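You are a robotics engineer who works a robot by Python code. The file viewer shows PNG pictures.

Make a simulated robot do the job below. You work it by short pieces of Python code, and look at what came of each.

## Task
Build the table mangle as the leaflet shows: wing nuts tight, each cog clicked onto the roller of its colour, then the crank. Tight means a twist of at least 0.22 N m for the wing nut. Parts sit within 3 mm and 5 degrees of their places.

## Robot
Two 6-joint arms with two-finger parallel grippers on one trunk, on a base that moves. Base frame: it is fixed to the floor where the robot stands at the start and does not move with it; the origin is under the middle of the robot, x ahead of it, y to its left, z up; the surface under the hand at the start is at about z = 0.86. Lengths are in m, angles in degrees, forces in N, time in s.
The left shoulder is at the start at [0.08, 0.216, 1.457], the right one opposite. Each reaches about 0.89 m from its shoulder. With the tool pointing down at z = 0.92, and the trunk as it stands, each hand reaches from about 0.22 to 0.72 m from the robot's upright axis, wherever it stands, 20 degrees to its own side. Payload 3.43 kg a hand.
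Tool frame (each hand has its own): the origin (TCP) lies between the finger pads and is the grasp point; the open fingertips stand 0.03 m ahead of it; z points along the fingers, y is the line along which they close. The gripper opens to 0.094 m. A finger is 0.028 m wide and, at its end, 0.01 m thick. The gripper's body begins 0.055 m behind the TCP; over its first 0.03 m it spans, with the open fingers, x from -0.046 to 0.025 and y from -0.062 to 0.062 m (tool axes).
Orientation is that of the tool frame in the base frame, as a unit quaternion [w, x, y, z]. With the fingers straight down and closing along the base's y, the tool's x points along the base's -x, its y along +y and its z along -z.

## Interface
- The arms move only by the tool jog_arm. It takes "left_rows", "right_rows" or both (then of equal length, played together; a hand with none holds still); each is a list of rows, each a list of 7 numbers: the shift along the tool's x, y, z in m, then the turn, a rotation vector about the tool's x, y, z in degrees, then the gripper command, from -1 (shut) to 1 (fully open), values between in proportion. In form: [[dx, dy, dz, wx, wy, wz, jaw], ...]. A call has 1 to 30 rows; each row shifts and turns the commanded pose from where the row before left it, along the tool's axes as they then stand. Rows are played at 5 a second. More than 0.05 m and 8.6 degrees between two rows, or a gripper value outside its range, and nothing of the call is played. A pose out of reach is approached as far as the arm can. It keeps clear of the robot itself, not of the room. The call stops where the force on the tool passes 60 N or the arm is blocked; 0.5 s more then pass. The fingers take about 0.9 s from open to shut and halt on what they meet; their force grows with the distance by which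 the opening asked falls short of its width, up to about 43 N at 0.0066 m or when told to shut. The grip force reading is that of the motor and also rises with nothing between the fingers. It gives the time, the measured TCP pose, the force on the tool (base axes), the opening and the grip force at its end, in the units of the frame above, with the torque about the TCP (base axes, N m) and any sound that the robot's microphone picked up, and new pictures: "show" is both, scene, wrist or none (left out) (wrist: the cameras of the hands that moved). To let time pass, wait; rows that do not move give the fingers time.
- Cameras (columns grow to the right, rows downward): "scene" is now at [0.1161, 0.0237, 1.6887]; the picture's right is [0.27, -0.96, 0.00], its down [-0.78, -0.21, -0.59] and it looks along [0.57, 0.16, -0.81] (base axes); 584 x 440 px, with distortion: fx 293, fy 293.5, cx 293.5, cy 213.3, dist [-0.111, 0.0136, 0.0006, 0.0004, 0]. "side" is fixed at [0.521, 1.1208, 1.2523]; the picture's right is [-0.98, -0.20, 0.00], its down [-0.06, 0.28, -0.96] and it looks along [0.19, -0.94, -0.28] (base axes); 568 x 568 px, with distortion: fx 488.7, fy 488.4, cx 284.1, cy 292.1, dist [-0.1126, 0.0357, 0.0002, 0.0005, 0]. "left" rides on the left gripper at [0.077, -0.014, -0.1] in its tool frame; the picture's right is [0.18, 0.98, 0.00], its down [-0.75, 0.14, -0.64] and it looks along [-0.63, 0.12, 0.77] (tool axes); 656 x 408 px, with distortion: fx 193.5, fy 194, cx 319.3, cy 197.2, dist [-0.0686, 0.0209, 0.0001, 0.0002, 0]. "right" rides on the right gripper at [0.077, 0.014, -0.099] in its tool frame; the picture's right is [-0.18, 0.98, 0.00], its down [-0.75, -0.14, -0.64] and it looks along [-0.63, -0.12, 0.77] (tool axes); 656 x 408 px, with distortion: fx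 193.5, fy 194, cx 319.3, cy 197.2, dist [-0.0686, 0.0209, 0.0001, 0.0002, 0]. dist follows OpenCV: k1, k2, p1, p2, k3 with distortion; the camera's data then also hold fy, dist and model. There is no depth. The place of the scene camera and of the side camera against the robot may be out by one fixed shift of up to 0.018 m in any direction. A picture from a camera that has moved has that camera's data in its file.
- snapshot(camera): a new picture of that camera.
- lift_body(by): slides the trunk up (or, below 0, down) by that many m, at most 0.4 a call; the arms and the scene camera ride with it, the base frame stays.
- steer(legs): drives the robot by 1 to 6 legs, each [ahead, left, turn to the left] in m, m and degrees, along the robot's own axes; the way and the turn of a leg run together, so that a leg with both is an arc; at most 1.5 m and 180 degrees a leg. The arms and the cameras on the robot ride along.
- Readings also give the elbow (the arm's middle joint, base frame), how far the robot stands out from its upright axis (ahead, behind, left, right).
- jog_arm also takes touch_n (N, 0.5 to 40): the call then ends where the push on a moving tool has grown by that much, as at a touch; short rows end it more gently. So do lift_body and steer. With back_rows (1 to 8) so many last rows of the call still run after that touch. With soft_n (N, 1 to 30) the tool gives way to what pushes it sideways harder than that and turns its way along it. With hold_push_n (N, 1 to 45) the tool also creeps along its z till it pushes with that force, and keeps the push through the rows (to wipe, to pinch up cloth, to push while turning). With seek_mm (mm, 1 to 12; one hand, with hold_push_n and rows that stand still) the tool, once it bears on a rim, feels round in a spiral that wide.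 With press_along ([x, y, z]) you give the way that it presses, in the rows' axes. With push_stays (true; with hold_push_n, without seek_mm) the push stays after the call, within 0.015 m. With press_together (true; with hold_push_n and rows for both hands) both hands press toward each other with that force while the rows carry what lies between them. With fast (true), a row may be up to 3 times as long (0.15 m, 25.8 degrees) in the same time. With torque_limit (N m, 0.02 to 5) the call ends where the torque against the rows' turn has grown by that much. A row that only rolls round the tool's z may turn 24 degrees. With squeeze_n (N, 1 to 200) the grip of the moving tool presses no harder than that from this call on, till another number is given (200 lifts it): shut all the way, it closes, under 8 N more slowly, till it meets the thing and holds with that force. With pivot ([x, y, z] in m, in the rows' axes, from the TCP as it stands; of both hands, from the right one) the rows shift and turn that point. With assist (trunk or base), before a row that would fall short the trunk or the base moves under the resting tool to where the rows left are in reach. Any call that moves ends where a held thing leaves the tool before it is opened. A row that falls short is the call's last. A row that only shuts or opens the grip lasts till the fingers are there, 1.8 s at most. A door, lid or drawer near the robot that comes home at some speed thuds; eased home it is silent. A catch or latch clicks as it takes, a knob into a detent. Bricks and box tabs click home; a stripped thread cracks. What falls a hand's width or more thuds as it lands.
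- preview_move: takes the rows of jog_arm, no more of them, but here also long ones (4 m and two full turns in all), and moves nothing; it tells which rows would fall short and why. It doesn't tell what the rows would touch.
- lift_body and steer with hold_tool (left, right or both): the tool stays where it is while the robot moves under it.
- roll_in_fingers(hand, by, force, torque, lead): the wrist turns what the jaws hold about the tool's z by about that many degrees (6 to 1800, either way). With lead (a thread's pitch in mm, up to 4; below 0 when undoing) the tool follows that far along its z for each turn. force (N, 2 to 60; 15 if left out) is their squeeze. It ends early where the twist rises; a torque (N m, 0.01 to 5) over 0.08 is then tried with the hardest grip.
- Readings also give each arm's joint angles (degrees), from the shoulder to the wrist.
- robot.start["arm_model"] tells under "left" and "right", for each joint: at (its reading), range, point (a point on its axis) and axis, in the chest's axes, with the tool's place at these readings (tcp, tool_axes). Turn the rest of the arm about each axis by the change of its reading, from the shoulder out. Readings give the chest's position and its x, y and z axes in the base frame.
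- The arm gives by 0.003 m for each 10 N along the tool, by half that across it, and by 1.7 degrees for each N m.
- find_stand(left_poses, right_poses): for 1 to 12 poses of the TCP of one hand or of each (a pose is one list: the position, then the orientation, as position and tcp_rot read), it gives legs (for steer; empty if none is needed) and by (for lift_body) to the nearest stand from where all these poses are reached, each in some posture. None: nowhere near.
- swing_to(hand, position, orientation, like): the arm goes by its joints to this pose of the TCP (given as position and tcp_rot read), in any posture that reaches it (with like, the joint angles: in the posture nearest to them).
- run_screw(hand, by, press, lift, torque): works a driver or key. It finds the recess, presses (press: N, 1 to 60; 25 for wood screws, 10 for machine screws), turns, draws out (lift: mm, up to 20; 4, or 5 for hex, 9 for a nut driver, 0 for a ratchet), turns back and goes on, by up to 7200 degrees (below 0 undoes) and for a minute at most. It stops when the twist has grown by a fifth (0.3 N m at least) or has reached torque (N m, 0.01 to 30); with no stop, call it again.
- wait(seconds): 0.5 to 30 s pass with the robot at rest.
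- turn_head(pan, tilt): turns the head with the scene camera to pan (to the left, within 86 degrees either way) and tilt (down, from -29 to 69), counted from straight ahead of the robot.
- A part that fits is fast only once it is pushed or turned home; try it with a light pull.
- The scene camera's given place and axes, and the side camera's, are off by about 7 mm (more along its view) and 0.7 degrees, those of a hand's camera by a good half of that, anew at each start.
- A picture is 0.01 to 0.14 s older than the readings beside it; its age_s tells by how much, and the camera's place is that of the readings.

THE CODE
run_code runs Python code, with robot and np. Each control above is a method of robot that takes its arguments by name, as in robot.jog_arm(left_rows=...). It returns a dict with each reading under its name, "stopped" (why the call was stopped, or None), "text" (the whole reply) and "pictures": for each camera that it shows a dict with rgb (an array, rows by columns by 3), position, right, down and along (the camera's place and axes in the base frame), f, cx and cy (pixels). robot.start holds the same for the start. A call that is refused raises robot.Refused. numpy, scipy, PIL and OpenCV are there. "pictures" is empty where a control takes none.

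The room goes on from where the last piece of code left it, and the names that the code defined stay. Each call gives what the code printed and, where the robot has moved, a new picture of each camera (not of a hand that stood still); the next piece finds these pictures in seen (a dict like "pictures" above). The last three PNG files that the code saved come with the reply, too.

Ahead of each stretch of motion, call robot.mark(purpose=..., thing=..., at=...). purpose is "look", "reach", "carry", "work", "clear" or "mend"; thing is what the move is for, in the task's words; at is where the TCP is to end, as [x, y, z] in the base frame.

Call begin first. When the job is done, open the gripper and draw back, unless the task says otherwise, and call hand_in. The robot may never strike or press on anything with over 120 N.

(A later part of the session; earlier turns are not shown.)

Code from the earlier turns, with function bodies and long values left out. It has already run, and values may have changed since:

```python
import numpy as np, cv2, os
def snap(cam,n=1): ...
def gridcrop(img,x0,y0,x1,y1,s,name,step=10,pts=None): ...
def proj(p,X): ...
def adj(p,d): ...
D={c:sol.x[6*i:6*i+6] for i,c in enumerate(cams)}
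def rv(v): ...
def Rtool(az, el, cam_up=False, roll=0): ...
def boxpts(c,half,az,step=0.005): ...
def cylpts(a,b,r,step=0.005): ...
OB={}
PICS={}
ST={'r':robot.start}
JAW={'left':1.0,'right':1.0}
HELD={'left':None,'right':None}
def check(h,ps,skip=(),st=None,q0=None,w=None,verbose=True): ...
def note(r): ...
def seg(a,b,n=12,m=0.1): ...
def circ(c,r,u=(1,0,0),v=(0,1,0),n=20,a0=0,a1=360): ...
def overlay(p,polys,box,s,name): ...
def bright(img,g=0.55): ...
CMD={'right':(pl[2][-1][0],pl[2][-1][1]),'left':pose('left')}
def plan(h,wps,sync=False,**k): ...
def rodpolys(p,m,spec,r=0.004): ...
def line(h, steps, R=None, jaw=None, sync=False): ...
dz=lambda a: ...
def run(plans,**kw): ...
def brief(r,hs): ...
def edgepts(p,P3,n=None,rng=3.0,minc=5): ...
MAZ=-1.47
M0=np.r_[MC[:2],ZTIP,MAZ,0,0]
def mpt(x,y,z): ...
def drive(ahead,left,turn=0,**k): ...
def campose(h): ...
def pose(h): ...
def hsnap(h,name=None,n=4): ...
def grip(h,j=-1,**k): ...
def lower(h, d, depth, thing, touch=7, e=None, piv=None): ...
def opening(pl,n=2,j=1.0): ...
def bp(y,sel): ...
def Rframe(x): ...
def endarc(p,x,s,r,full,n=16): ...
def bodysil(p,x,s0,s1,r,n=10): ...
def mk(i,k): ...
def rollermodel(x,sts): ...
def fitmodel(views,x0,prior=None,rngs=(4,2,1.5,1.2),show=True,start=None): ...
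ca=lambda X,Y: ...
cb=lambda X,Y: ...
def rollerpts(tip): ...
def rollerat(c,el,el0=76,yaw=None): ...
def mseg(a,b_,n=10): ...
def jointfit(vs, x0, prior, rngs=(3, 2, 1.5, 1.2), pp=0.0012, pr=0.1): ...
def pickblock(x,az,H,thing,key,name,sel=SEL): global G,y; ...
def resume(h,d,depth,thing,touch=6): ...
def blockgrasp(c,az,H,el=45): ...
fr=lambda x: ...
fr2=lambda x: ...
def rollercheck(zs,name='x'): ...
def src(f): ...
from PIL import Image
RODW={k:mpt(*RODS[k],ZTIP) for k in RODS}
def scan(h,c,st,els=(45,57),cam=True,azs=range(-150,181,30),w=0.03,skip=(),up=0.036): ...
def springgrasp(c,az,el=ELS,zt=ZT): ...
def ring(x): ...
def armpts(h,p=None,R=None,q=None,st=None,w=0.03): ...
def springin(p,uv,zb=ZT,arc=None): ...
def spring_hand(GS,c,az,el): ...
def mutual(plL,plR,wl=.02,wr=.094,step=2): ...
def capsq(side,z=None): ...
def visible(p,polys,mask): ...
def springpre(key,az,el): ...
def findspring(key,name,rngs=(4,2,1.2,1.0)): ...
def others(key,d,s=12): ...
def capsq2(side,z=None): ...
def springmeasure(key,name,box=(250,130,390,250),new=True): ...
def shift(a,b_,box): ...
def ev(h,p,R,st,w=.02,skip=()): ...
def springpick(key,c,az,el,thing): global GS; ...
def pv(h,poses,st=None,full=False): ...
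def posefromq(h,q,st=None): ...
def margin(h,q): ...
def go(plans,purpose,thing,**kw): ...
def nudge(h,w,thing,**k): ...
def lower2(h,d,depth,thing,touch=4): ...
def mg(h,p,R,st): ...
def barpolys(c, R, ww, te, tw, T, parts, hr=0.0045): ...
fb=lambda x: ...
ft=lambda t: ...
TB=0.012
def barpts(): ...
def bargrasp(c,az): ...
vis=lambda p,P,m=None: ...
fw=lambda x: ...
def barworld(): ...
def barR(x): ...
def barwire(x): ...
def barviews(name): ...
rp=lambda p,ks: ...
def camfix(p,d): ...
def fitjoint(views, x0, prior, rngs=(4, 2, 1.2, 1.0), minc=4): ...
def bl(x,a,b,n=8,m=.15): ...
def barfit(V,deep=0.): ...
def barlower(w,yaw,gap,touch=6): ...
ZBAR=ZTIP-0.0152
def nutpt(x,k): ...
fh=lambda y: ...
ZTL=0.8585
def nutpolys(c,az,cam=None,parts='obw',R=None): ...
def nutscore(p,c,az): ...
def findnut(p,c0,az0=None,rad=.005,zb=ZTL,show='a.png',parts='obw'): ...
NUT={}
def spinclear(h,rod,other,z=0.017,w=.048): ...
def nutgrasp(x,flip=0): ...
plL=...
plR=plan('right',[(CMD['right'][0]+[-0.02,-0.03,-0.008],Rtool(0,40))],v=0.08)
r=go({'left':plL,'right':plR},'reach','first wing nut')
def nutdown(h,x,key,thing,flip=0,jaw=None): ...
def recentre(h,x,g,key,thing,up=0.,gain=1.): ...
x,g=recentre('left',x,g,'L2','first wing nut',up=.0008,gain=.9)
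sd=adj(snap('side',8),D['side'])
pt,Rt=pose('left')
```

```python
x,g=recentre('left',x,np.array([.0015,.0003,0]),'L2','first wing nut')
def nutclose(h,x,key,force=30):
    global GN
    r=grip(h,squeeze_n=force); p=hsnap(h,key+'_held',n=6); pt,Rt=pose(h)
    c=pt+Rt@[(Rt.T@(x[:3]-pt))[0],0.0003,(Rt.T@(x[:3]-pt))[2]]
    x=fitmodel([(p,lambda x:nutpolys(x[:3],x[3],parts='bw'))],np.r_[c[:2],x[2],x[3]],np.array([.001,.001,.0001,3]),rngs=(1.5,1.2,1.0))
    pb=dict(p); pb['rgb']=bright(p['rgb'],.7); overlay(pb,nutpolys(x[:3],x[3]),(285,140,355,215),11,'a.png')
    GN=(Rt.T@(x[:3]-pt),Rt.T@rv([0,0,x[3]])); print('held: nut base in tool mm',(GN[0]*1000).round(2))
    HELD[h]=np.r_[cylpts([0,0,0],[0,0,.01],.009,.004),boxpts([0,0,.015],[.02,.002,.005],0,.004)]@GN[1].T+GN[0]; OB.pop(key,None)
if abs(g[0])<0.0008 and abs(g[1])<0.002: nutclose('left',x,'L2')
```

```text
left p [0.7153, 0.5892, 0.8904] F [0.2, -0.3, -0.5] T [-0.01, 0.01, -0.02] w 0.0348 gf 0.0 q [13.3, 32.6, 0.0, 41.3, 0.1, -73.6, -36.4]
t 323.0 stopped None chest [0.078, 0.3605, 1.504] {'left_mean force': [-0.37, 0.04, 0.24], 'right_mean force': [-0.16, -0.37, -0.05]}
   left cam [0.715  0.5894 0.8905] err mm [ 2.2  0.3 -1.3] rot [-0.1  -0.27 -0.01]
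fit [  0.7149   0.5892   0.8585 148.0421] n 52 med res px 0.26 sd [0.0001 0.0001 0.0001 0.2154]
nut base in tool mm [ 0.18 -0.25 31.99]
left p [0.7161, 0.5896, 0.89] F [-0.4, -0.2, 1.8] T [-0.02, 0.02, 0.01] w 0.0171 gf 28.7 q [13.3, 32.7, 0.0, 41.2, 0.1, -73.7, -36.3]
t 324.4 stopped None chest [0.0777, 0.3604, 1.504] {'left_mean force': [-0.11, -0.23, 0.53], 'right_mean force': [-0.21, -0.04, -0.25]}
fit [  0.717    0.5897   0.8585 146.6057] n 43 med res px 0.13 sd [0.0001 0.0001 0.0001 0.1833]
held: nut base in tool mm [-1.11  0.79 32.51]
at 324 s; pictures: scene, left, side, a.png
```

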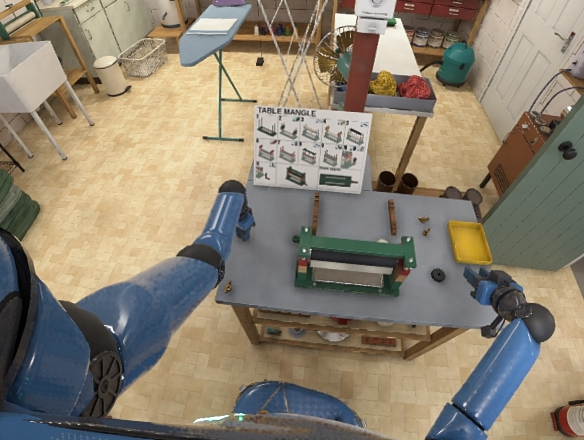

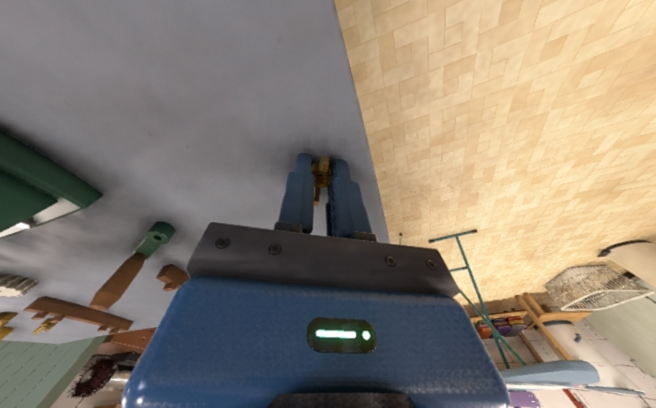

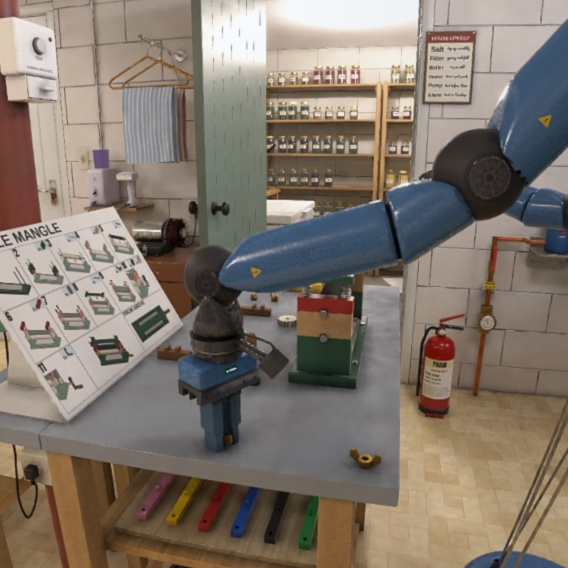

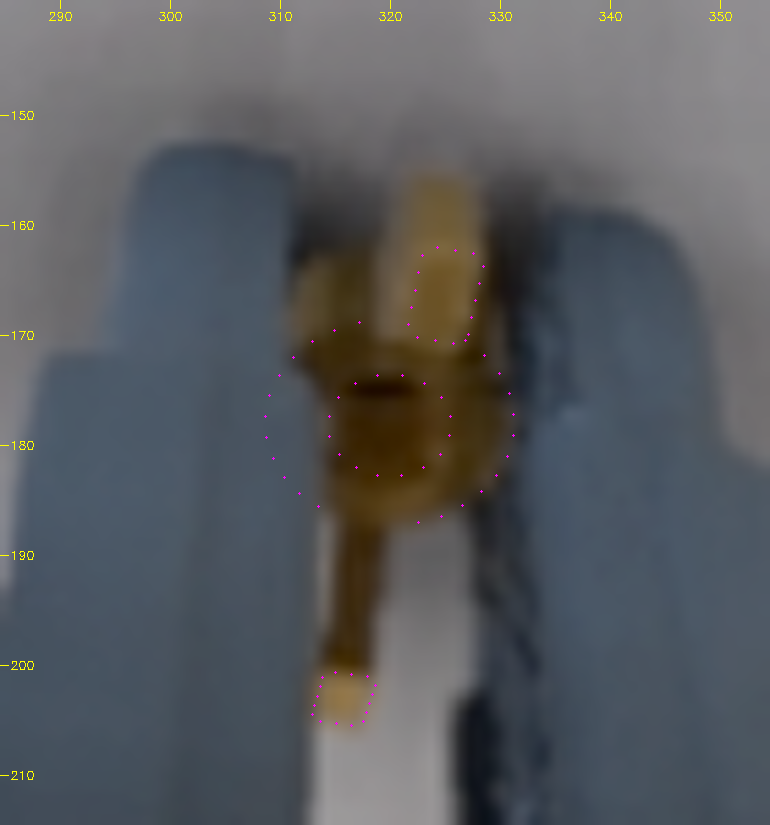

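```python
def nut_hand(GN,c,az):
    R=Rtool(az,90); a=R@GN[1][:,2]; a=a*np.sign(a[2]); print('nut tilt in hand',np.degrees(a[:2]).round(2))
    return np.array(c)-R@GN[0],R
OB['arm']=armpts('right',w=.03)
pH,RH=nut_hand(GN,RODW['FR']+dz(.006),108); p0,R0=CMD['left']
plL=plan('left',[(p0+dz(.04),R0,None,0.1),([0.725,0.47,1.05],Rtool(5,90)),([0.72,0.28,1.105],Rtool(55,90)),(pH+[0.02,0.025,0.014],Rtool(100,90)),(pH+dz(.008),RH),(pH,RH,None,0.04)],sync=True)
check('left',plL[2][1:],w=.018); print(len(plL[2]))
```

```text
nut tilt in hand [-0.11  0.18]
left rows 24 ikerr 0.0000 margin 10 maxdq 10 q [-37, 56, 0, 37, 0, -93, 155] [(8, 'held', 'rodFR', 23), (13, 'f-', 'table', 0), (21, 'held', 'TOP', 23), (37, 'held', 'spFR', 23), (39, 'f+', 'rodNR', 23)]
25
at 324 s; pictures: none, as the robot has not moved
```

```python
r=go({'left':plL},'carry','first wing nut')
def nutworld(h):
    pt,Rt=pose(h); return pt+Rt@GN[0],Rt@GN[1]
def nutwire(c,R,q=None):
    T=lambda Q:Q@R.T+c; P=[T(circ((0,0,0),.0087,n=20))]
    for s in (1,-1): P+=[T(seg((s*.0198,0,.010),(s*.0198,0,.0197),5,0)),T(seg((s*.009,0,.003),(s*.0198,0,.010),5,0))]
    return P
def nutviews(h,rod,name,obs='right'):
    V=dict(hand=hsnap(h,name,n=8),side=adj(snap('side',10),D['side']),obs=hsnap(obs,n=8)); PICS[name+'_V']=V
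    c,R=nutworld(h); print('nut base - tip by pose mm',((c-RODW[rod])*1000).round(2)); ims=[]
    for k,hw in (('side',20),('obs',28)):
        q=dict(V[k]); q['rgb']=bright(q['rgb'],.8); u=np.round(proj(q,[RODW[rod]+dz(.003)])[0]).astype(int)
        if not(hw<u[0]<q['rgb'].shape[1]-hw and hw<u[1]<q['rgb'].shape[0]-hw): continue
        overlay(q,nutwire(c,R)+rodpolys(q,M0,{rod:(-.013,0)},r=.0033),(u[0]-hw,u[1]-hw,u[0]+hw,u[1]+hw),560//(2*hw),'b.png'); ims.append(np.array(Image.open('b.png')))
    Image.fromarray(np.hstack(ims)).save('b.png')
    q=dict(V['hand']); q['rgb']=bright(q['rgb'],.7); e=1 if rod[1]=='R' else -1
    overlay(q,barpolys(mpt(0,0,ZBAR),rv([0,0,MAZ-90]),.018,.015,.045,TB,('w','e+' if e>0 else 'e-'))+[circ(RODW[k],.0033,n=12) for k in RODW if k[1]==rod[1]]+[circ(RODW[k]-dz(.015),.0045,n=12) for k in RODW if k[1]==rod[1]],(220,70,440,240),5,'a.png')
    return V
if r: V=nutviews('left','FR','N1_over')
```

```text
left p [0.6299, 0.0896, 1.1016] F [0.8, -0.5, -1.0] T [0.01, 0.0, 0.01] w 0.0171 gf 28.6 q [-37.2, 56.3, 0.0, 35.4, -0.2, -91.8, 155.2]
t 329.6 stopped None chest [0.0779, 0.3602, 1.504] {}
   left cam [0.6301 0.0905 1.1018] err mm [-0.2 -2.3 -1.2] rot [ 0.3  -0.09  0.04]
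nut base - tip by pose mm [-0.12 -2.12  4.83]
at 330 s; pictures: scene, left, side, b.png, a.png
```

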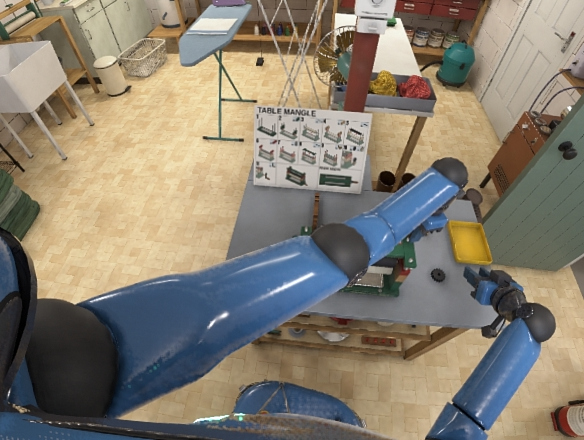

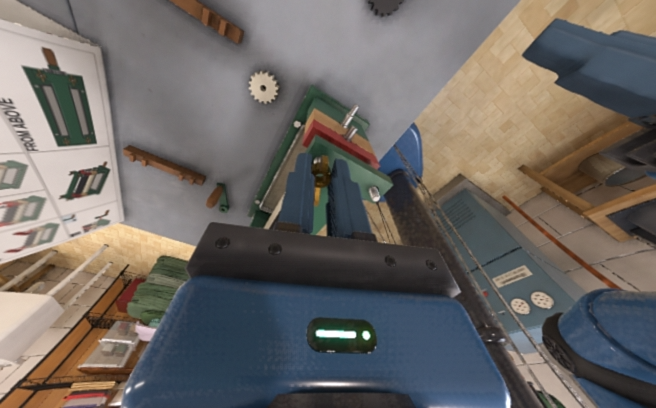

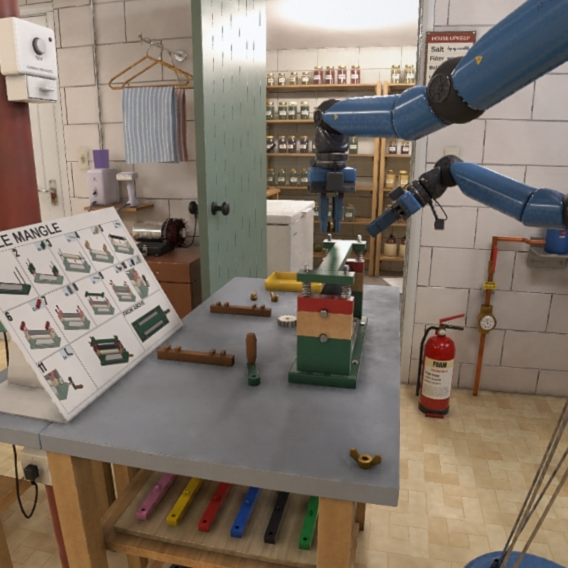

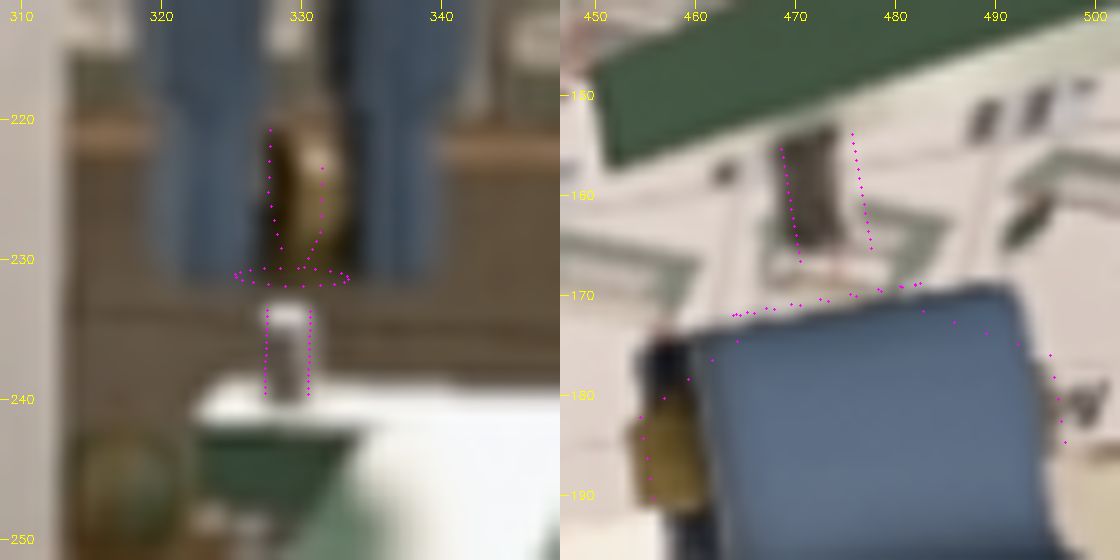

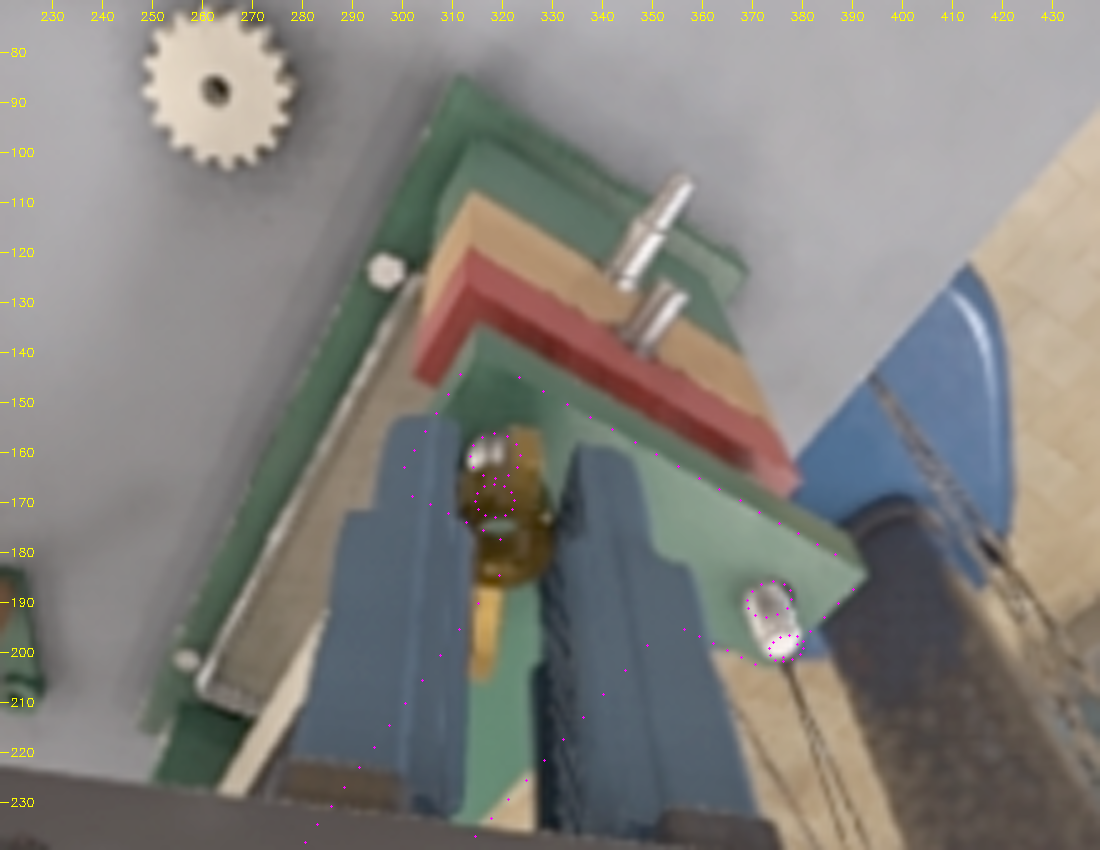

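```python
q=dict(V['obs']); q['rgb']=bright(q['rgb'],.7); pt,Rt=pose('left'); c,Rn_=nutworld('left')
def fingerwire(pt,Rt,w,z0=.013,z1=.03):
    P=[]
    for s in (1,-1):
        for yy in (w/2,w/2+.010):
            for a in (-.014,.014): P.append(seg(pt+Rt@[a,s*yy,z0],pt+Rt@[a,s*yy,z1],6,0))
    return P
off=np.array([0,-.0019,0])
overlay(q,[P+off for P in fingerwire(pt,Rt,.0171)+nutwire(c,Rn_)+rodpolys(q,M0,{'FR':(-.015,0)},r=.0033)],(445,145,505,205),16,'a.png')
for s in (1,-1): print('finger',s,[proj(q,[pt+off+Rt@[a,s*yy,.018]])[0].round(1).tolist() for yy in (.00855,.01855) for a in (-.014,.014)])
print('wings',proj(q,[c+off+Rn_@[s*.0198,f*.0019,.014] for s in (1,-1) for f in (1,-1)]).round(1).tolist())
g_=q['rgb'].astype(int)
for row in (183,186): print(row,[(xx,g_[row,xx].tolist()) for xx in list(range(451,465))+list(range(491,501))])
```

```text
finger 1 [[489.7, 181.4], [459.8, 185.6], [493.6, 181.2], [462.1, 185.6]]
finger -1 [[483.8, 181.7], [456.1, 185.7], [480.7, 181.9], [454.2, 185.7]]
wings [[453.1, 185.9], [453.8, 185.9], [493.7, 180.0], [495.2, 179.9]]
183 [(451, [227, 215, 207]), (452, [226, 214, 206]), (453, [201, 188, 177]), (454, [153, 137, 119]), (455, [119, 101, 72]), (456, [113, 94, 60]), (457, [106, 89, 52]), (458, [96, 81, 45]), (459, [84, 70, 41]), (460, [80, 72, 57]), (461, [95, 94, 94]), (462, [91, 97, 105]), (463, [91, 101, 115]), (464, [100, 112, 128]), (491, [104, 121, 143]), (492, [103, 120, 141]), (493, [102, 117, 136]), (494, [105, 112, 124]), (495, [115, 113, 112]), (496, [145, 135, 127]), (497, [188, 177, 169]), (498, [179, 170, 162]), (499, [146, 136, 128]), (500, [175, 164, 156])]
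186 [(451, [224, 212, 204]), (452, [226, 214, 206]), (453, [207, 193, 181]), (454, [151, 133, 110]), (455, [123, 103, 67]), (456, [120, 99, 57]), (457, [113, 93, 51]), (458, [107, 88, 48]), (459, [99, 82, 45]), (460, [87, 74, 47]), (461, [89, 82, 73]), (462, [100, 102, 105]), (463, [93, 102, 113]), (464, [97, 109, 124]), (491, [107, 123, 145]), (492, [105, 122, 143]), (493, [104, 119, 138]), (494, [107, 116, 129]), (495, [132, 129, 131]), (496, [170, 158, 149]), (497, [199, 183, 169]), (498, [201, 184, 170]), (499, [191, 174, 158]), (500, [172, 154, 137])]
at 330 s; pictures: a.png
```

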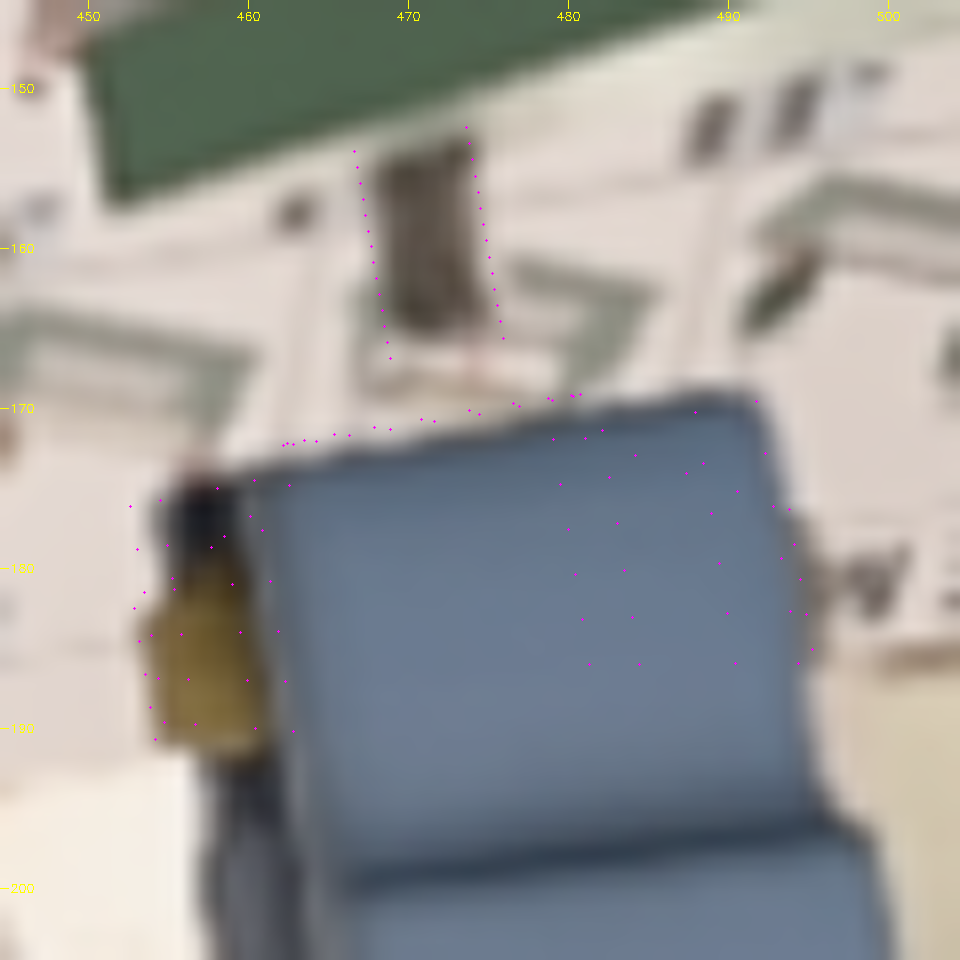

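```python
def latres(q,P,rng=2.5):
    # mean shift (px, to the picture's right) of an upright edge against the model
    e=edgepts(q,P,rng=rng,minc=4)
    if len(e)<3: return None
    u=proj(q,P); v=[(b-u[i])@n*np.sign(n[0]) for i,b,n in e]; return float(np.median(v))
def nutfit(h,rod,V,w=.0171):
    pt,Rt=pose(h); c,R=nutworld(h); A=[];B=[]; d0=c-RODW[rod]
    for k in ('side','obs'):
        q=V[k]; RP=rodpolys(q,M0,{rod:(-.012,-.0025)},r=.0032); J=proj(q,[RODW[rod],RODW[rod]+[.001,0,0],RODW[rod]+[0,.001,0],RODW[rod]+dz(.001)]); J=J[1:]-J[0]
        n=np.array([-J[2,1],J[2,0]]); n/=np.linalg.norm(n); n*=np.sign(n[0]); j=J[:2]@n
        o=[latres(q,P,3.5) for P in RP]
        if None in o: print(k,'rod not seen'); continue
        sh=np.r_[np.mean(o)*j/(j@j)*.001,0]; o2=[latres(q,P+sh,1.5) for P in RP]
        if None not in o2: sh+=np.r_[np.mean(o2)*j/(j@j)*.001,0]
        C=[('f',seg(pt+Rt@[a*.0135,s*yy,.014],pt+Rt@[a*.0135,s*yy,.027],10,0)) for s in (1,-1) for yy in (w/2+.0005,w/2+.0095) for a in (1,-1)]
        C+=[('w',seg(c+R@[s*.0198,f*.0019,.0115],c+R@[s*.0198,f*.0019,.0185],10,0)) for s in (1,-1) for f in (1,-1)]
        C.sort(key=lambda t:proj(q,t[1]).mean(0)@n); e=[latres(q,t[1]+sh) for t in (C[0],C[-1])]
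        print(k,'rod',np.round(o,2),'edges',C[0][0],C[-1][0],e if None in e else np.round(e,2),'px/mm',j.round(2))
        if None in e: continue
        A.append(j/.25); B.append(np.mean(e)/.25)
    A=np.array(A+[[1/1.5,0],[0,1/1.5]]); B=np.array(B+[0,0]); s=np.linalg.lstsq(A,B,rcond=None)[0]
    d=d0+np.r_[s*.001,0]; print('nut base - tip mm',(d*1000).round(2),' by pose',(d0*1000).round(2)); return d
d=nutfit('left','FR',V)
r=nudge('left',[0.0001,0.0015,-.0022],'first wing nut')
V=nutviews('left','FR','N1_near'); d=nutfit('left','FR',V)
```

```text
side rod [ 0.92 -0.47] edges f f [-0.76 -1.1 ] px/mm [-0.47 -0.05]
obs rod [-2.14 -1.46] edges w w [0.38 0.81] px/mm [-0.6   0.91]
nut base - tip mm [ 1.4  -0.5   4.83]  by pose [-0.12 -2.12  4.83]
left p [0.6296, 0.0927, 1.0989] F [0.0, -0.5, 0.3] T [-0.02, 0.0, -0.02] w 0.0171 gf 28.8 q [-37.1, 55.4, 0.0, 36.7, -0.2, -92.2, 154.9]
t 330.6 stopped None chest [0.0781, 0.3603, 1.504] {}
   left cam [0.6294 0.0931 1.0991] err mm [-0.9 -1.2 -1.7] rot [ 0.29 -0.1  -0.04]
nut base - tip by pose mm [-0.79  0.46  2.13]
side rod [ 0.96 -0.51] edges f f [1.5  0.49] px/mm [-0.47 -0.05]
obs rod [-1.89 -1.51] edges w w [-0.77 -0.95] px/mm [-0.61  0.91]
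nut base - tip mm [-2.38 -1.49  2.13]  by pose [-0.79  0.46  2.13]
at 331 s; pictures: scene, side, b.png, a.png
```

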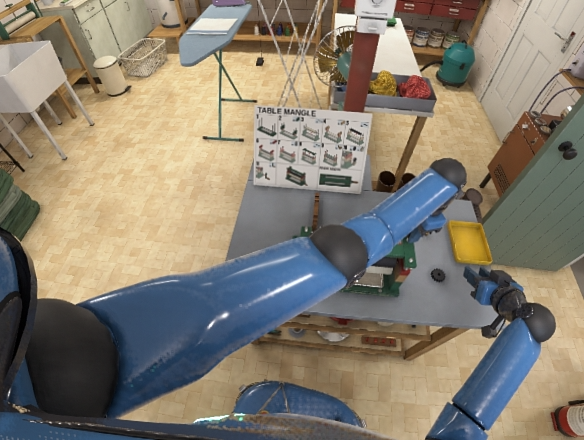

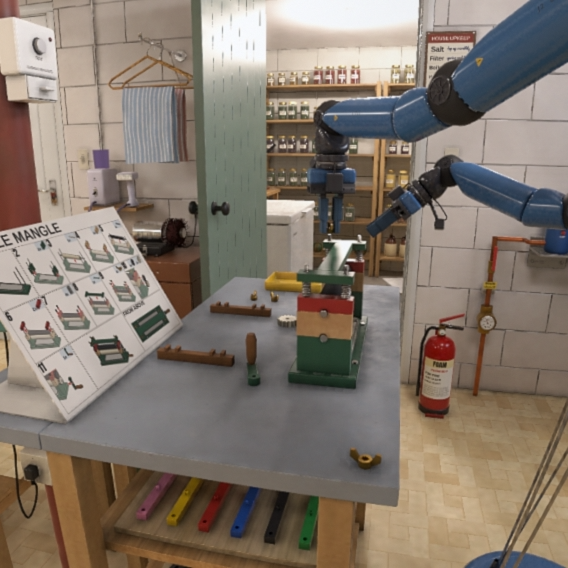

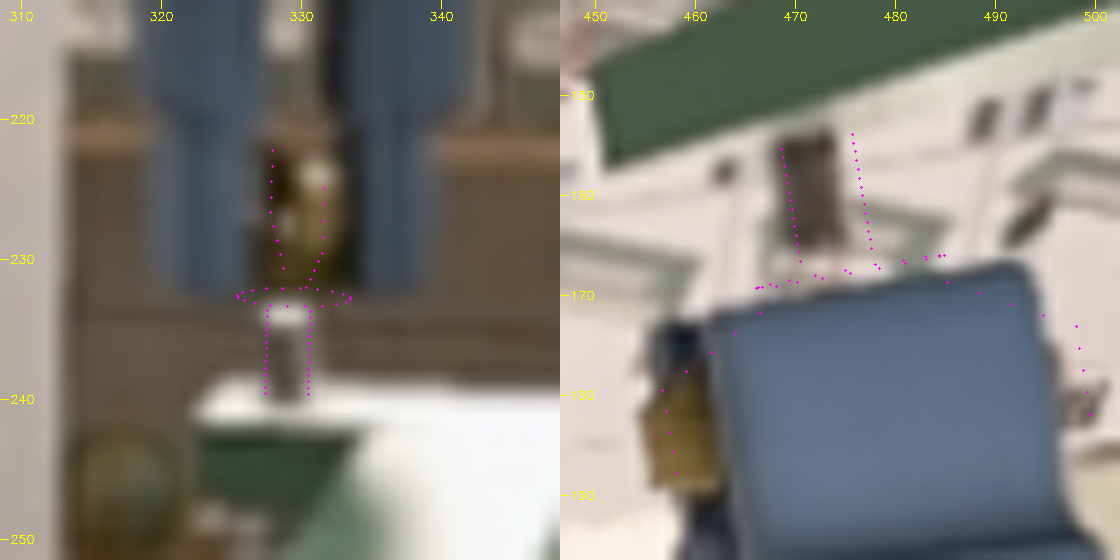

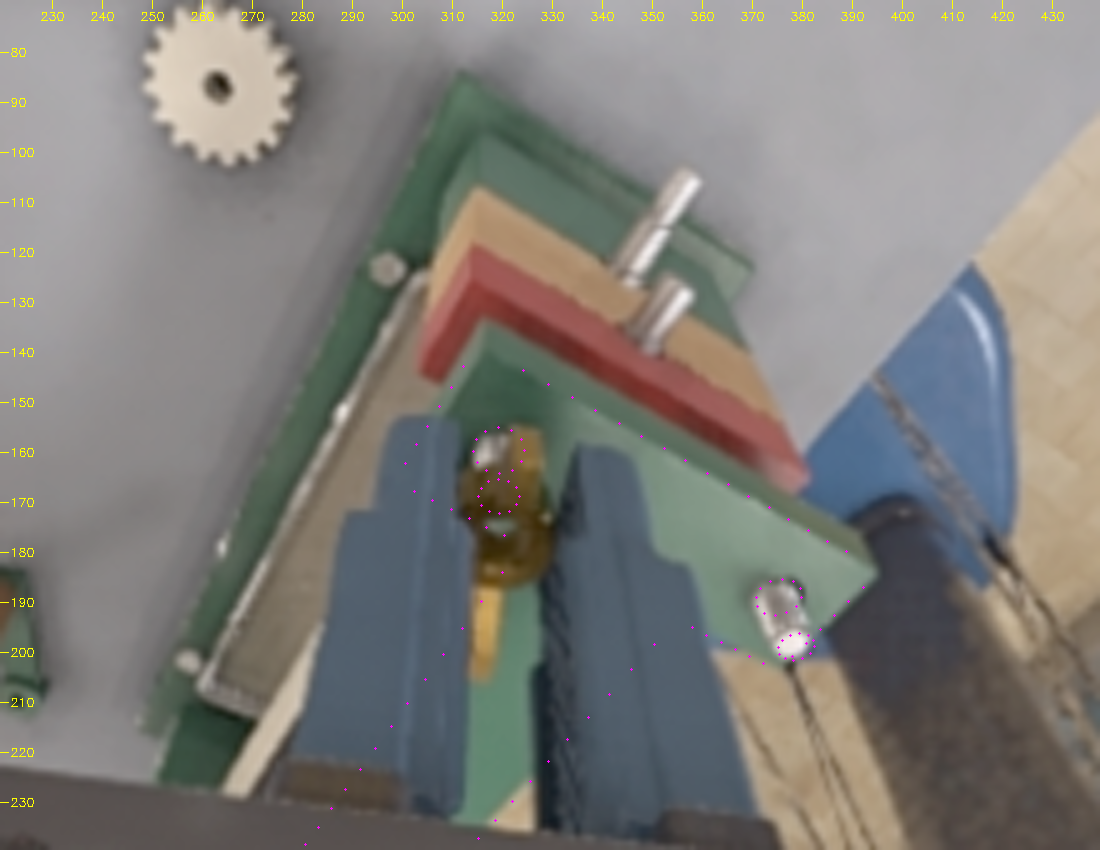

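```python
z0=pose('left')[0][2]
pl=line('left',[np.array([.0003,.0002,-.0005]),np.array([.0002,0,-.001])]+[dz(-.001)]*7); robot.mark(purpose='carry',thing='first wing nut',at=(pl[2][-1][0]+dz(.005)).tolist())
r=run({'left':pl},touch_n=3); print('sank mm',(z0-pose('left')[0][2])*1000)
V=nutviews('left','FR','N1_touch'); d=nutfit('left','FR',V)
```

```text
left p [0.6293, 0.0929, 1.0901] F [-1.0, -0.9, 0.7] T [0.0, 0.06, 0.03] w 0.0171 gf 28.1 q [-37.0, 55.8, 0.0, 34.5, -0.2, -90.3, 154.8]
t 332.8 stopped None chest [0.0779, 0.3601, 1.504] {}
   left cam [0.6301 0.0933 1.0902] err mm [-0.7 -1.1 -2.1] rot [ 0.21 -0.08 -0.1 ]
sank mm 8.926211541010698
nut base - tip by pose mm [-0.07  0.7  -6.8 ]
side rod [-0.02 -0.36] edges f f [-0.5   1.19] px/mm [-0.47 -0.05]
obs rod [-1.82 -1.8 ] edges w w [-0.62 -0.53] px/mm [-0.61  0.91]
nut base - tip mm [-0.58 -0.24 -6.8 ]  by pose [-0.07  0.7  -6.8 ]
at 333 s; pictures: scene, left, side, b.png, a.png
```

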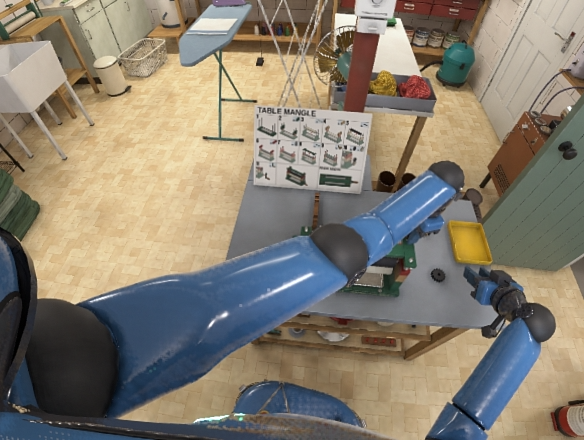

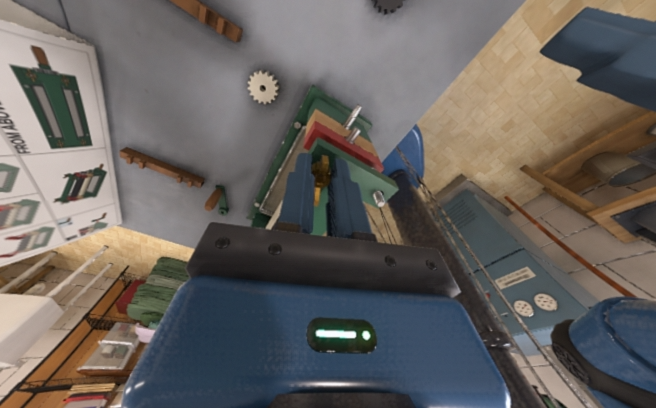

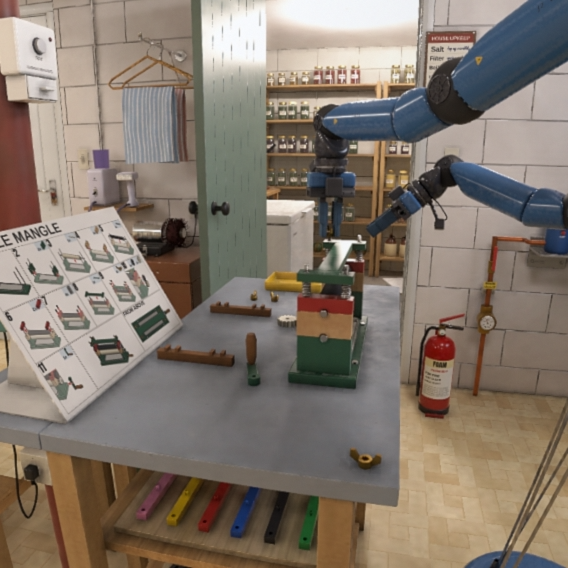

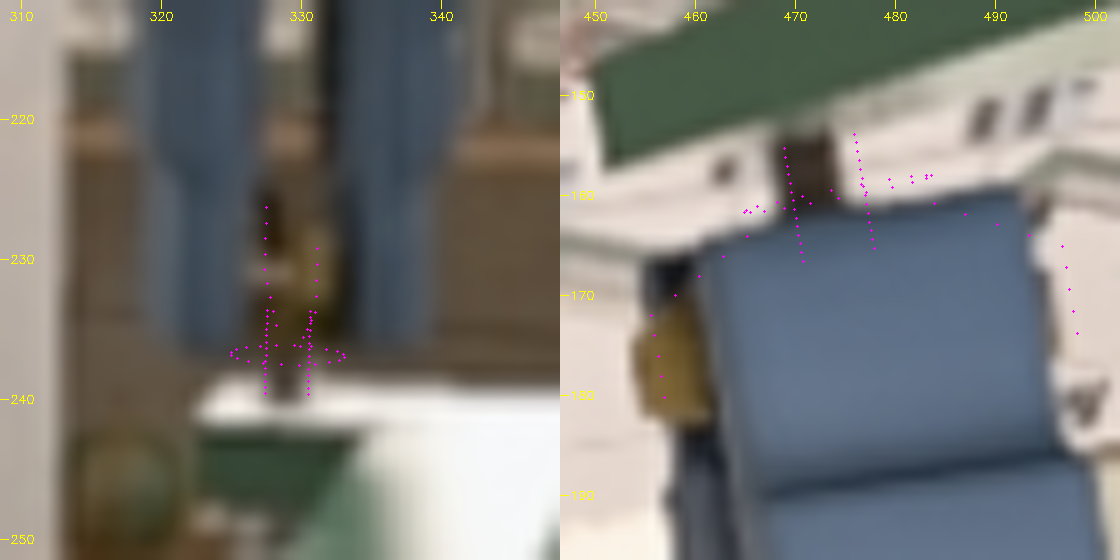

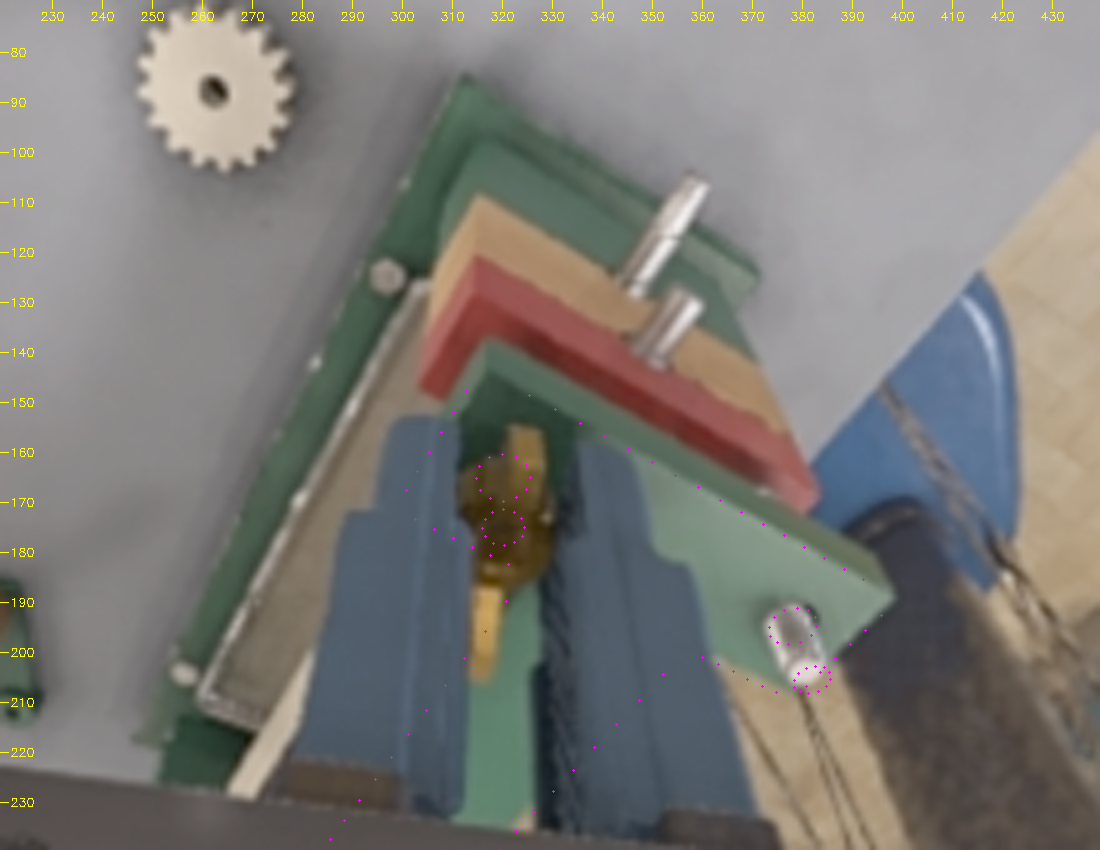

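```python
z0=pose('left')[0][2]
pl=line('left',[dz(-.001)]*10); robot.mark(purpose='carry',thing='first wing nut',at=(pl[2][-1][0]+dz(.004)).tolist())
r=run({'left':pl},touch_n=3); print('sank mm',(z0-pose('left')[0][2])*1000, r['text'][-300:])
V=nutviews('left','FR','N1_touch2')
```

```text
left p [0.6294, 0.092, 1.0842] F [0.3, -0.8, -0.6] T [-0.02, 0.1, -0.01] w 0.0171 gf 28.2 q [-37.1, 56.4, 0.0, 32.2, -0.2, -88.8, 154.9]
t 335.1 stopped stopped in row 9 (left hand): the force on the tool changed by as much as was asked; the commanded pose now lies on the row's line, as far along as the tool got chest [0.0776, 0.3606, 1.5039] {}
   left cam [0.6296 0.0927 1.0855] err mm [-1.3 -1.8  0. ] rot [ 0.28 -0.02 -0.1 ]
sank mm 4.759955262729321 0.0776, 0.3606, 1.5039]
chest axes: [[0.9851, -0.1722, 0.0001], [0.1722, 0.9851, 0.0], [-0.0001, 0.0001, 1.0]]
head pan, tilt: [15.4, 53.7]
stopped in row 9 (left hand): the force on the tool changed by as much as was asked; the commanded pose now lies on the row's line, as far along as the tool got
nut base - tip by pose mm [ -0.67   0.1  -11.56]
at 335 s; pictures: scene, left, side, b.png, a.png
```

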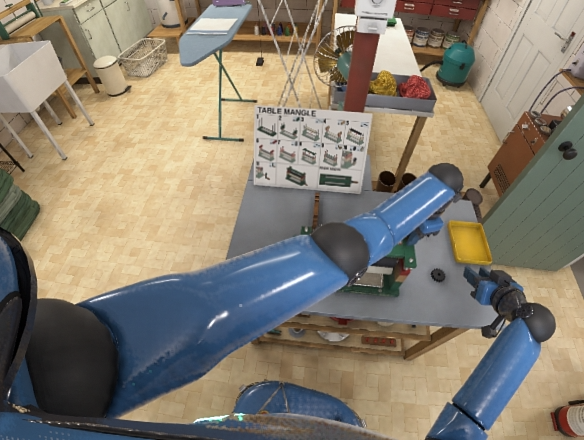

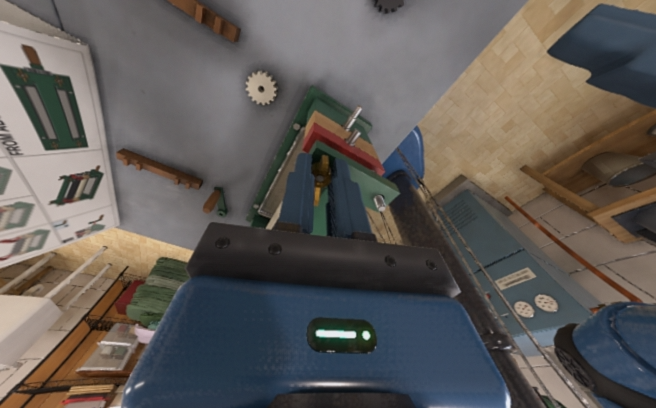

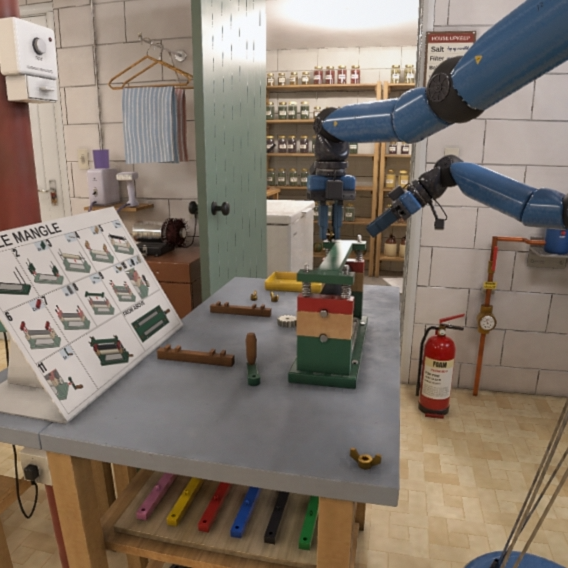

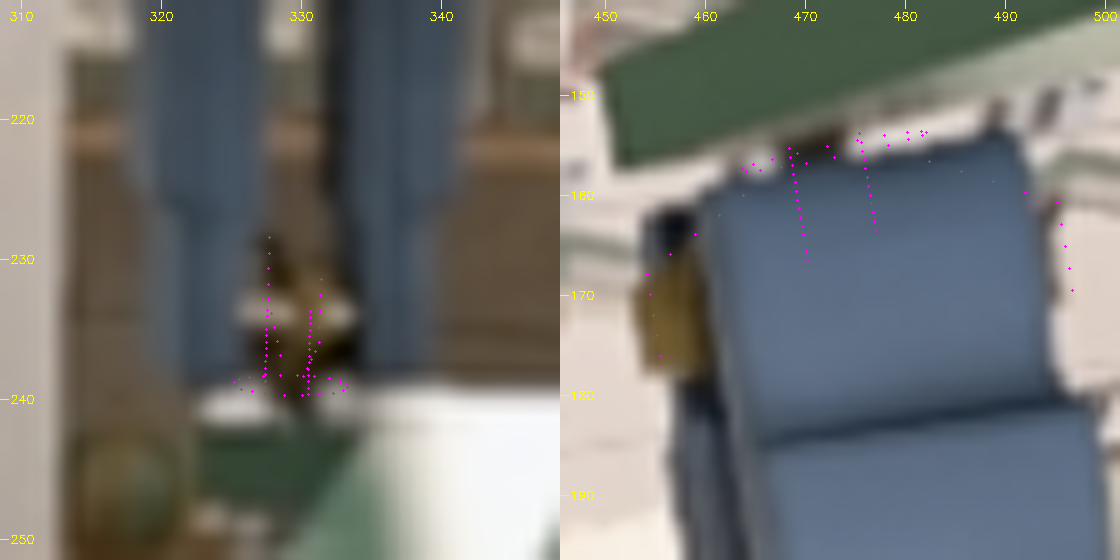

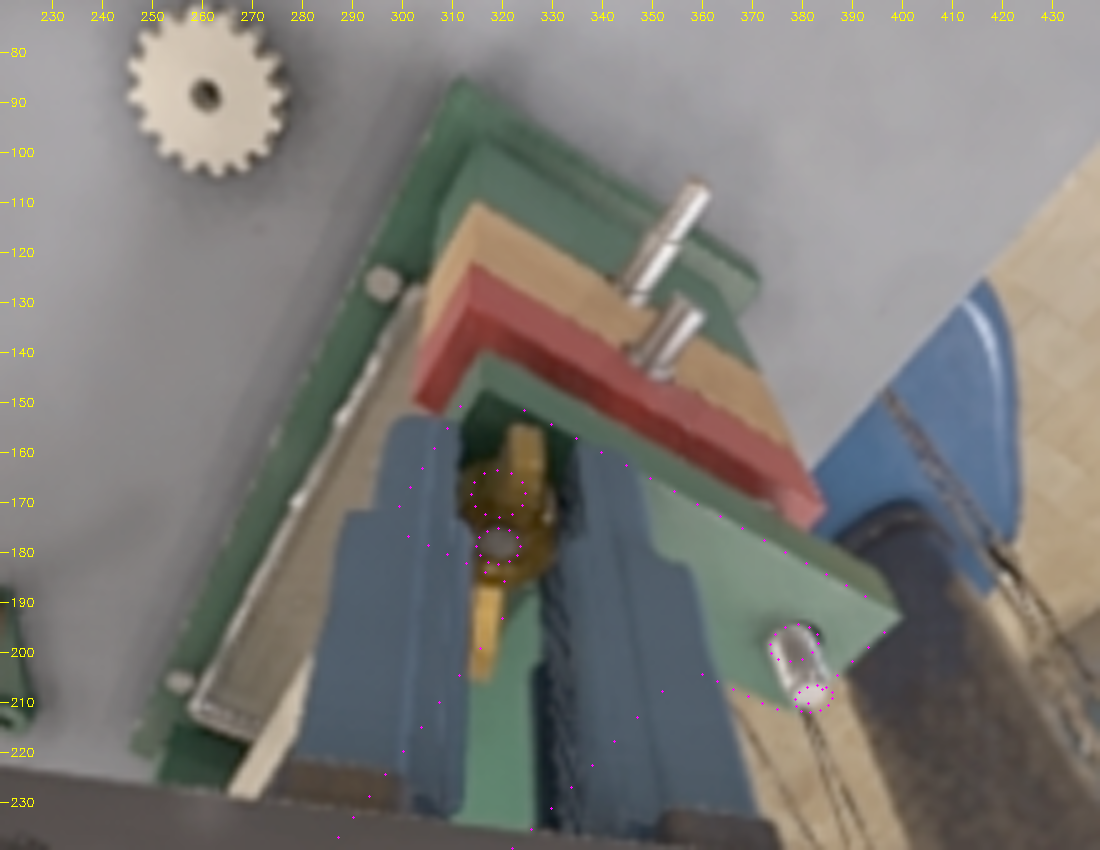

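```python
def toolaz(h):
    R=pose(h)[1]; return np.degrees(np.arctan2(-R[1,0],-R[0,0]))
def turn(h,deg,thing,step=20,limit=.15,push=None,pivot=None,tail=0):
    n=int(np.ceil(abs(deg)/step)); rows=[[0,0,0,0,0,deg/n,JAW[h]]]*n+[[0,0,0,0,0,0,JAW[h]]]*tail; kw=dict(torque_limit=limit)
    if push: kw['hold_push_n']=push
    if pivot is not None: kw['pivot']=list(pivot)
    a0=ST['r'][h+'_joint angles'][6]; z0=pose(h)[0][2]
    robot.mark(purpose='work',thing=thing,at=pose(h)[0].tolist()); r=note(robot.jog_arm(**{h+'_rows':rows},**kw)); brief(r,[h])
    print('   turned',round(a0-r[h+'_joint angles'][6],1),'sank mm',round((z0-pose(h)[0][2])*1000,2),'pose',pose(h)[0]); CMD[h]=pose(h); return r
try:
    r=turn('left',300,'first wing nut',push=3,pivot=[-.0012,0,0])
    V=nutviews('left','FR','N1_s1')
except robot.Refused as ex: print('refused',ex)
```

```text
left p [0.6303, 0.0936, 1.0837] F [-1.8, -2.6, 2.8] T [-0.01, 0.02, -0.01] w 0.0171 gf 28.3 q [-36.9, 56.3, 0.0, 32.2, 0.0, -88.6, -145.4]
t 338.8 stopped None chest [0.0777, 0.3595, 1.5038] {}
   turned 300.3 sank mm 1.58 pose [0.6302 0.0934 1.0839]
nut base - tip by pose mm [ -0.24  -0.63 -13.14]
at 339 s; pictures: scene, left, side, b.png, a.png
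```

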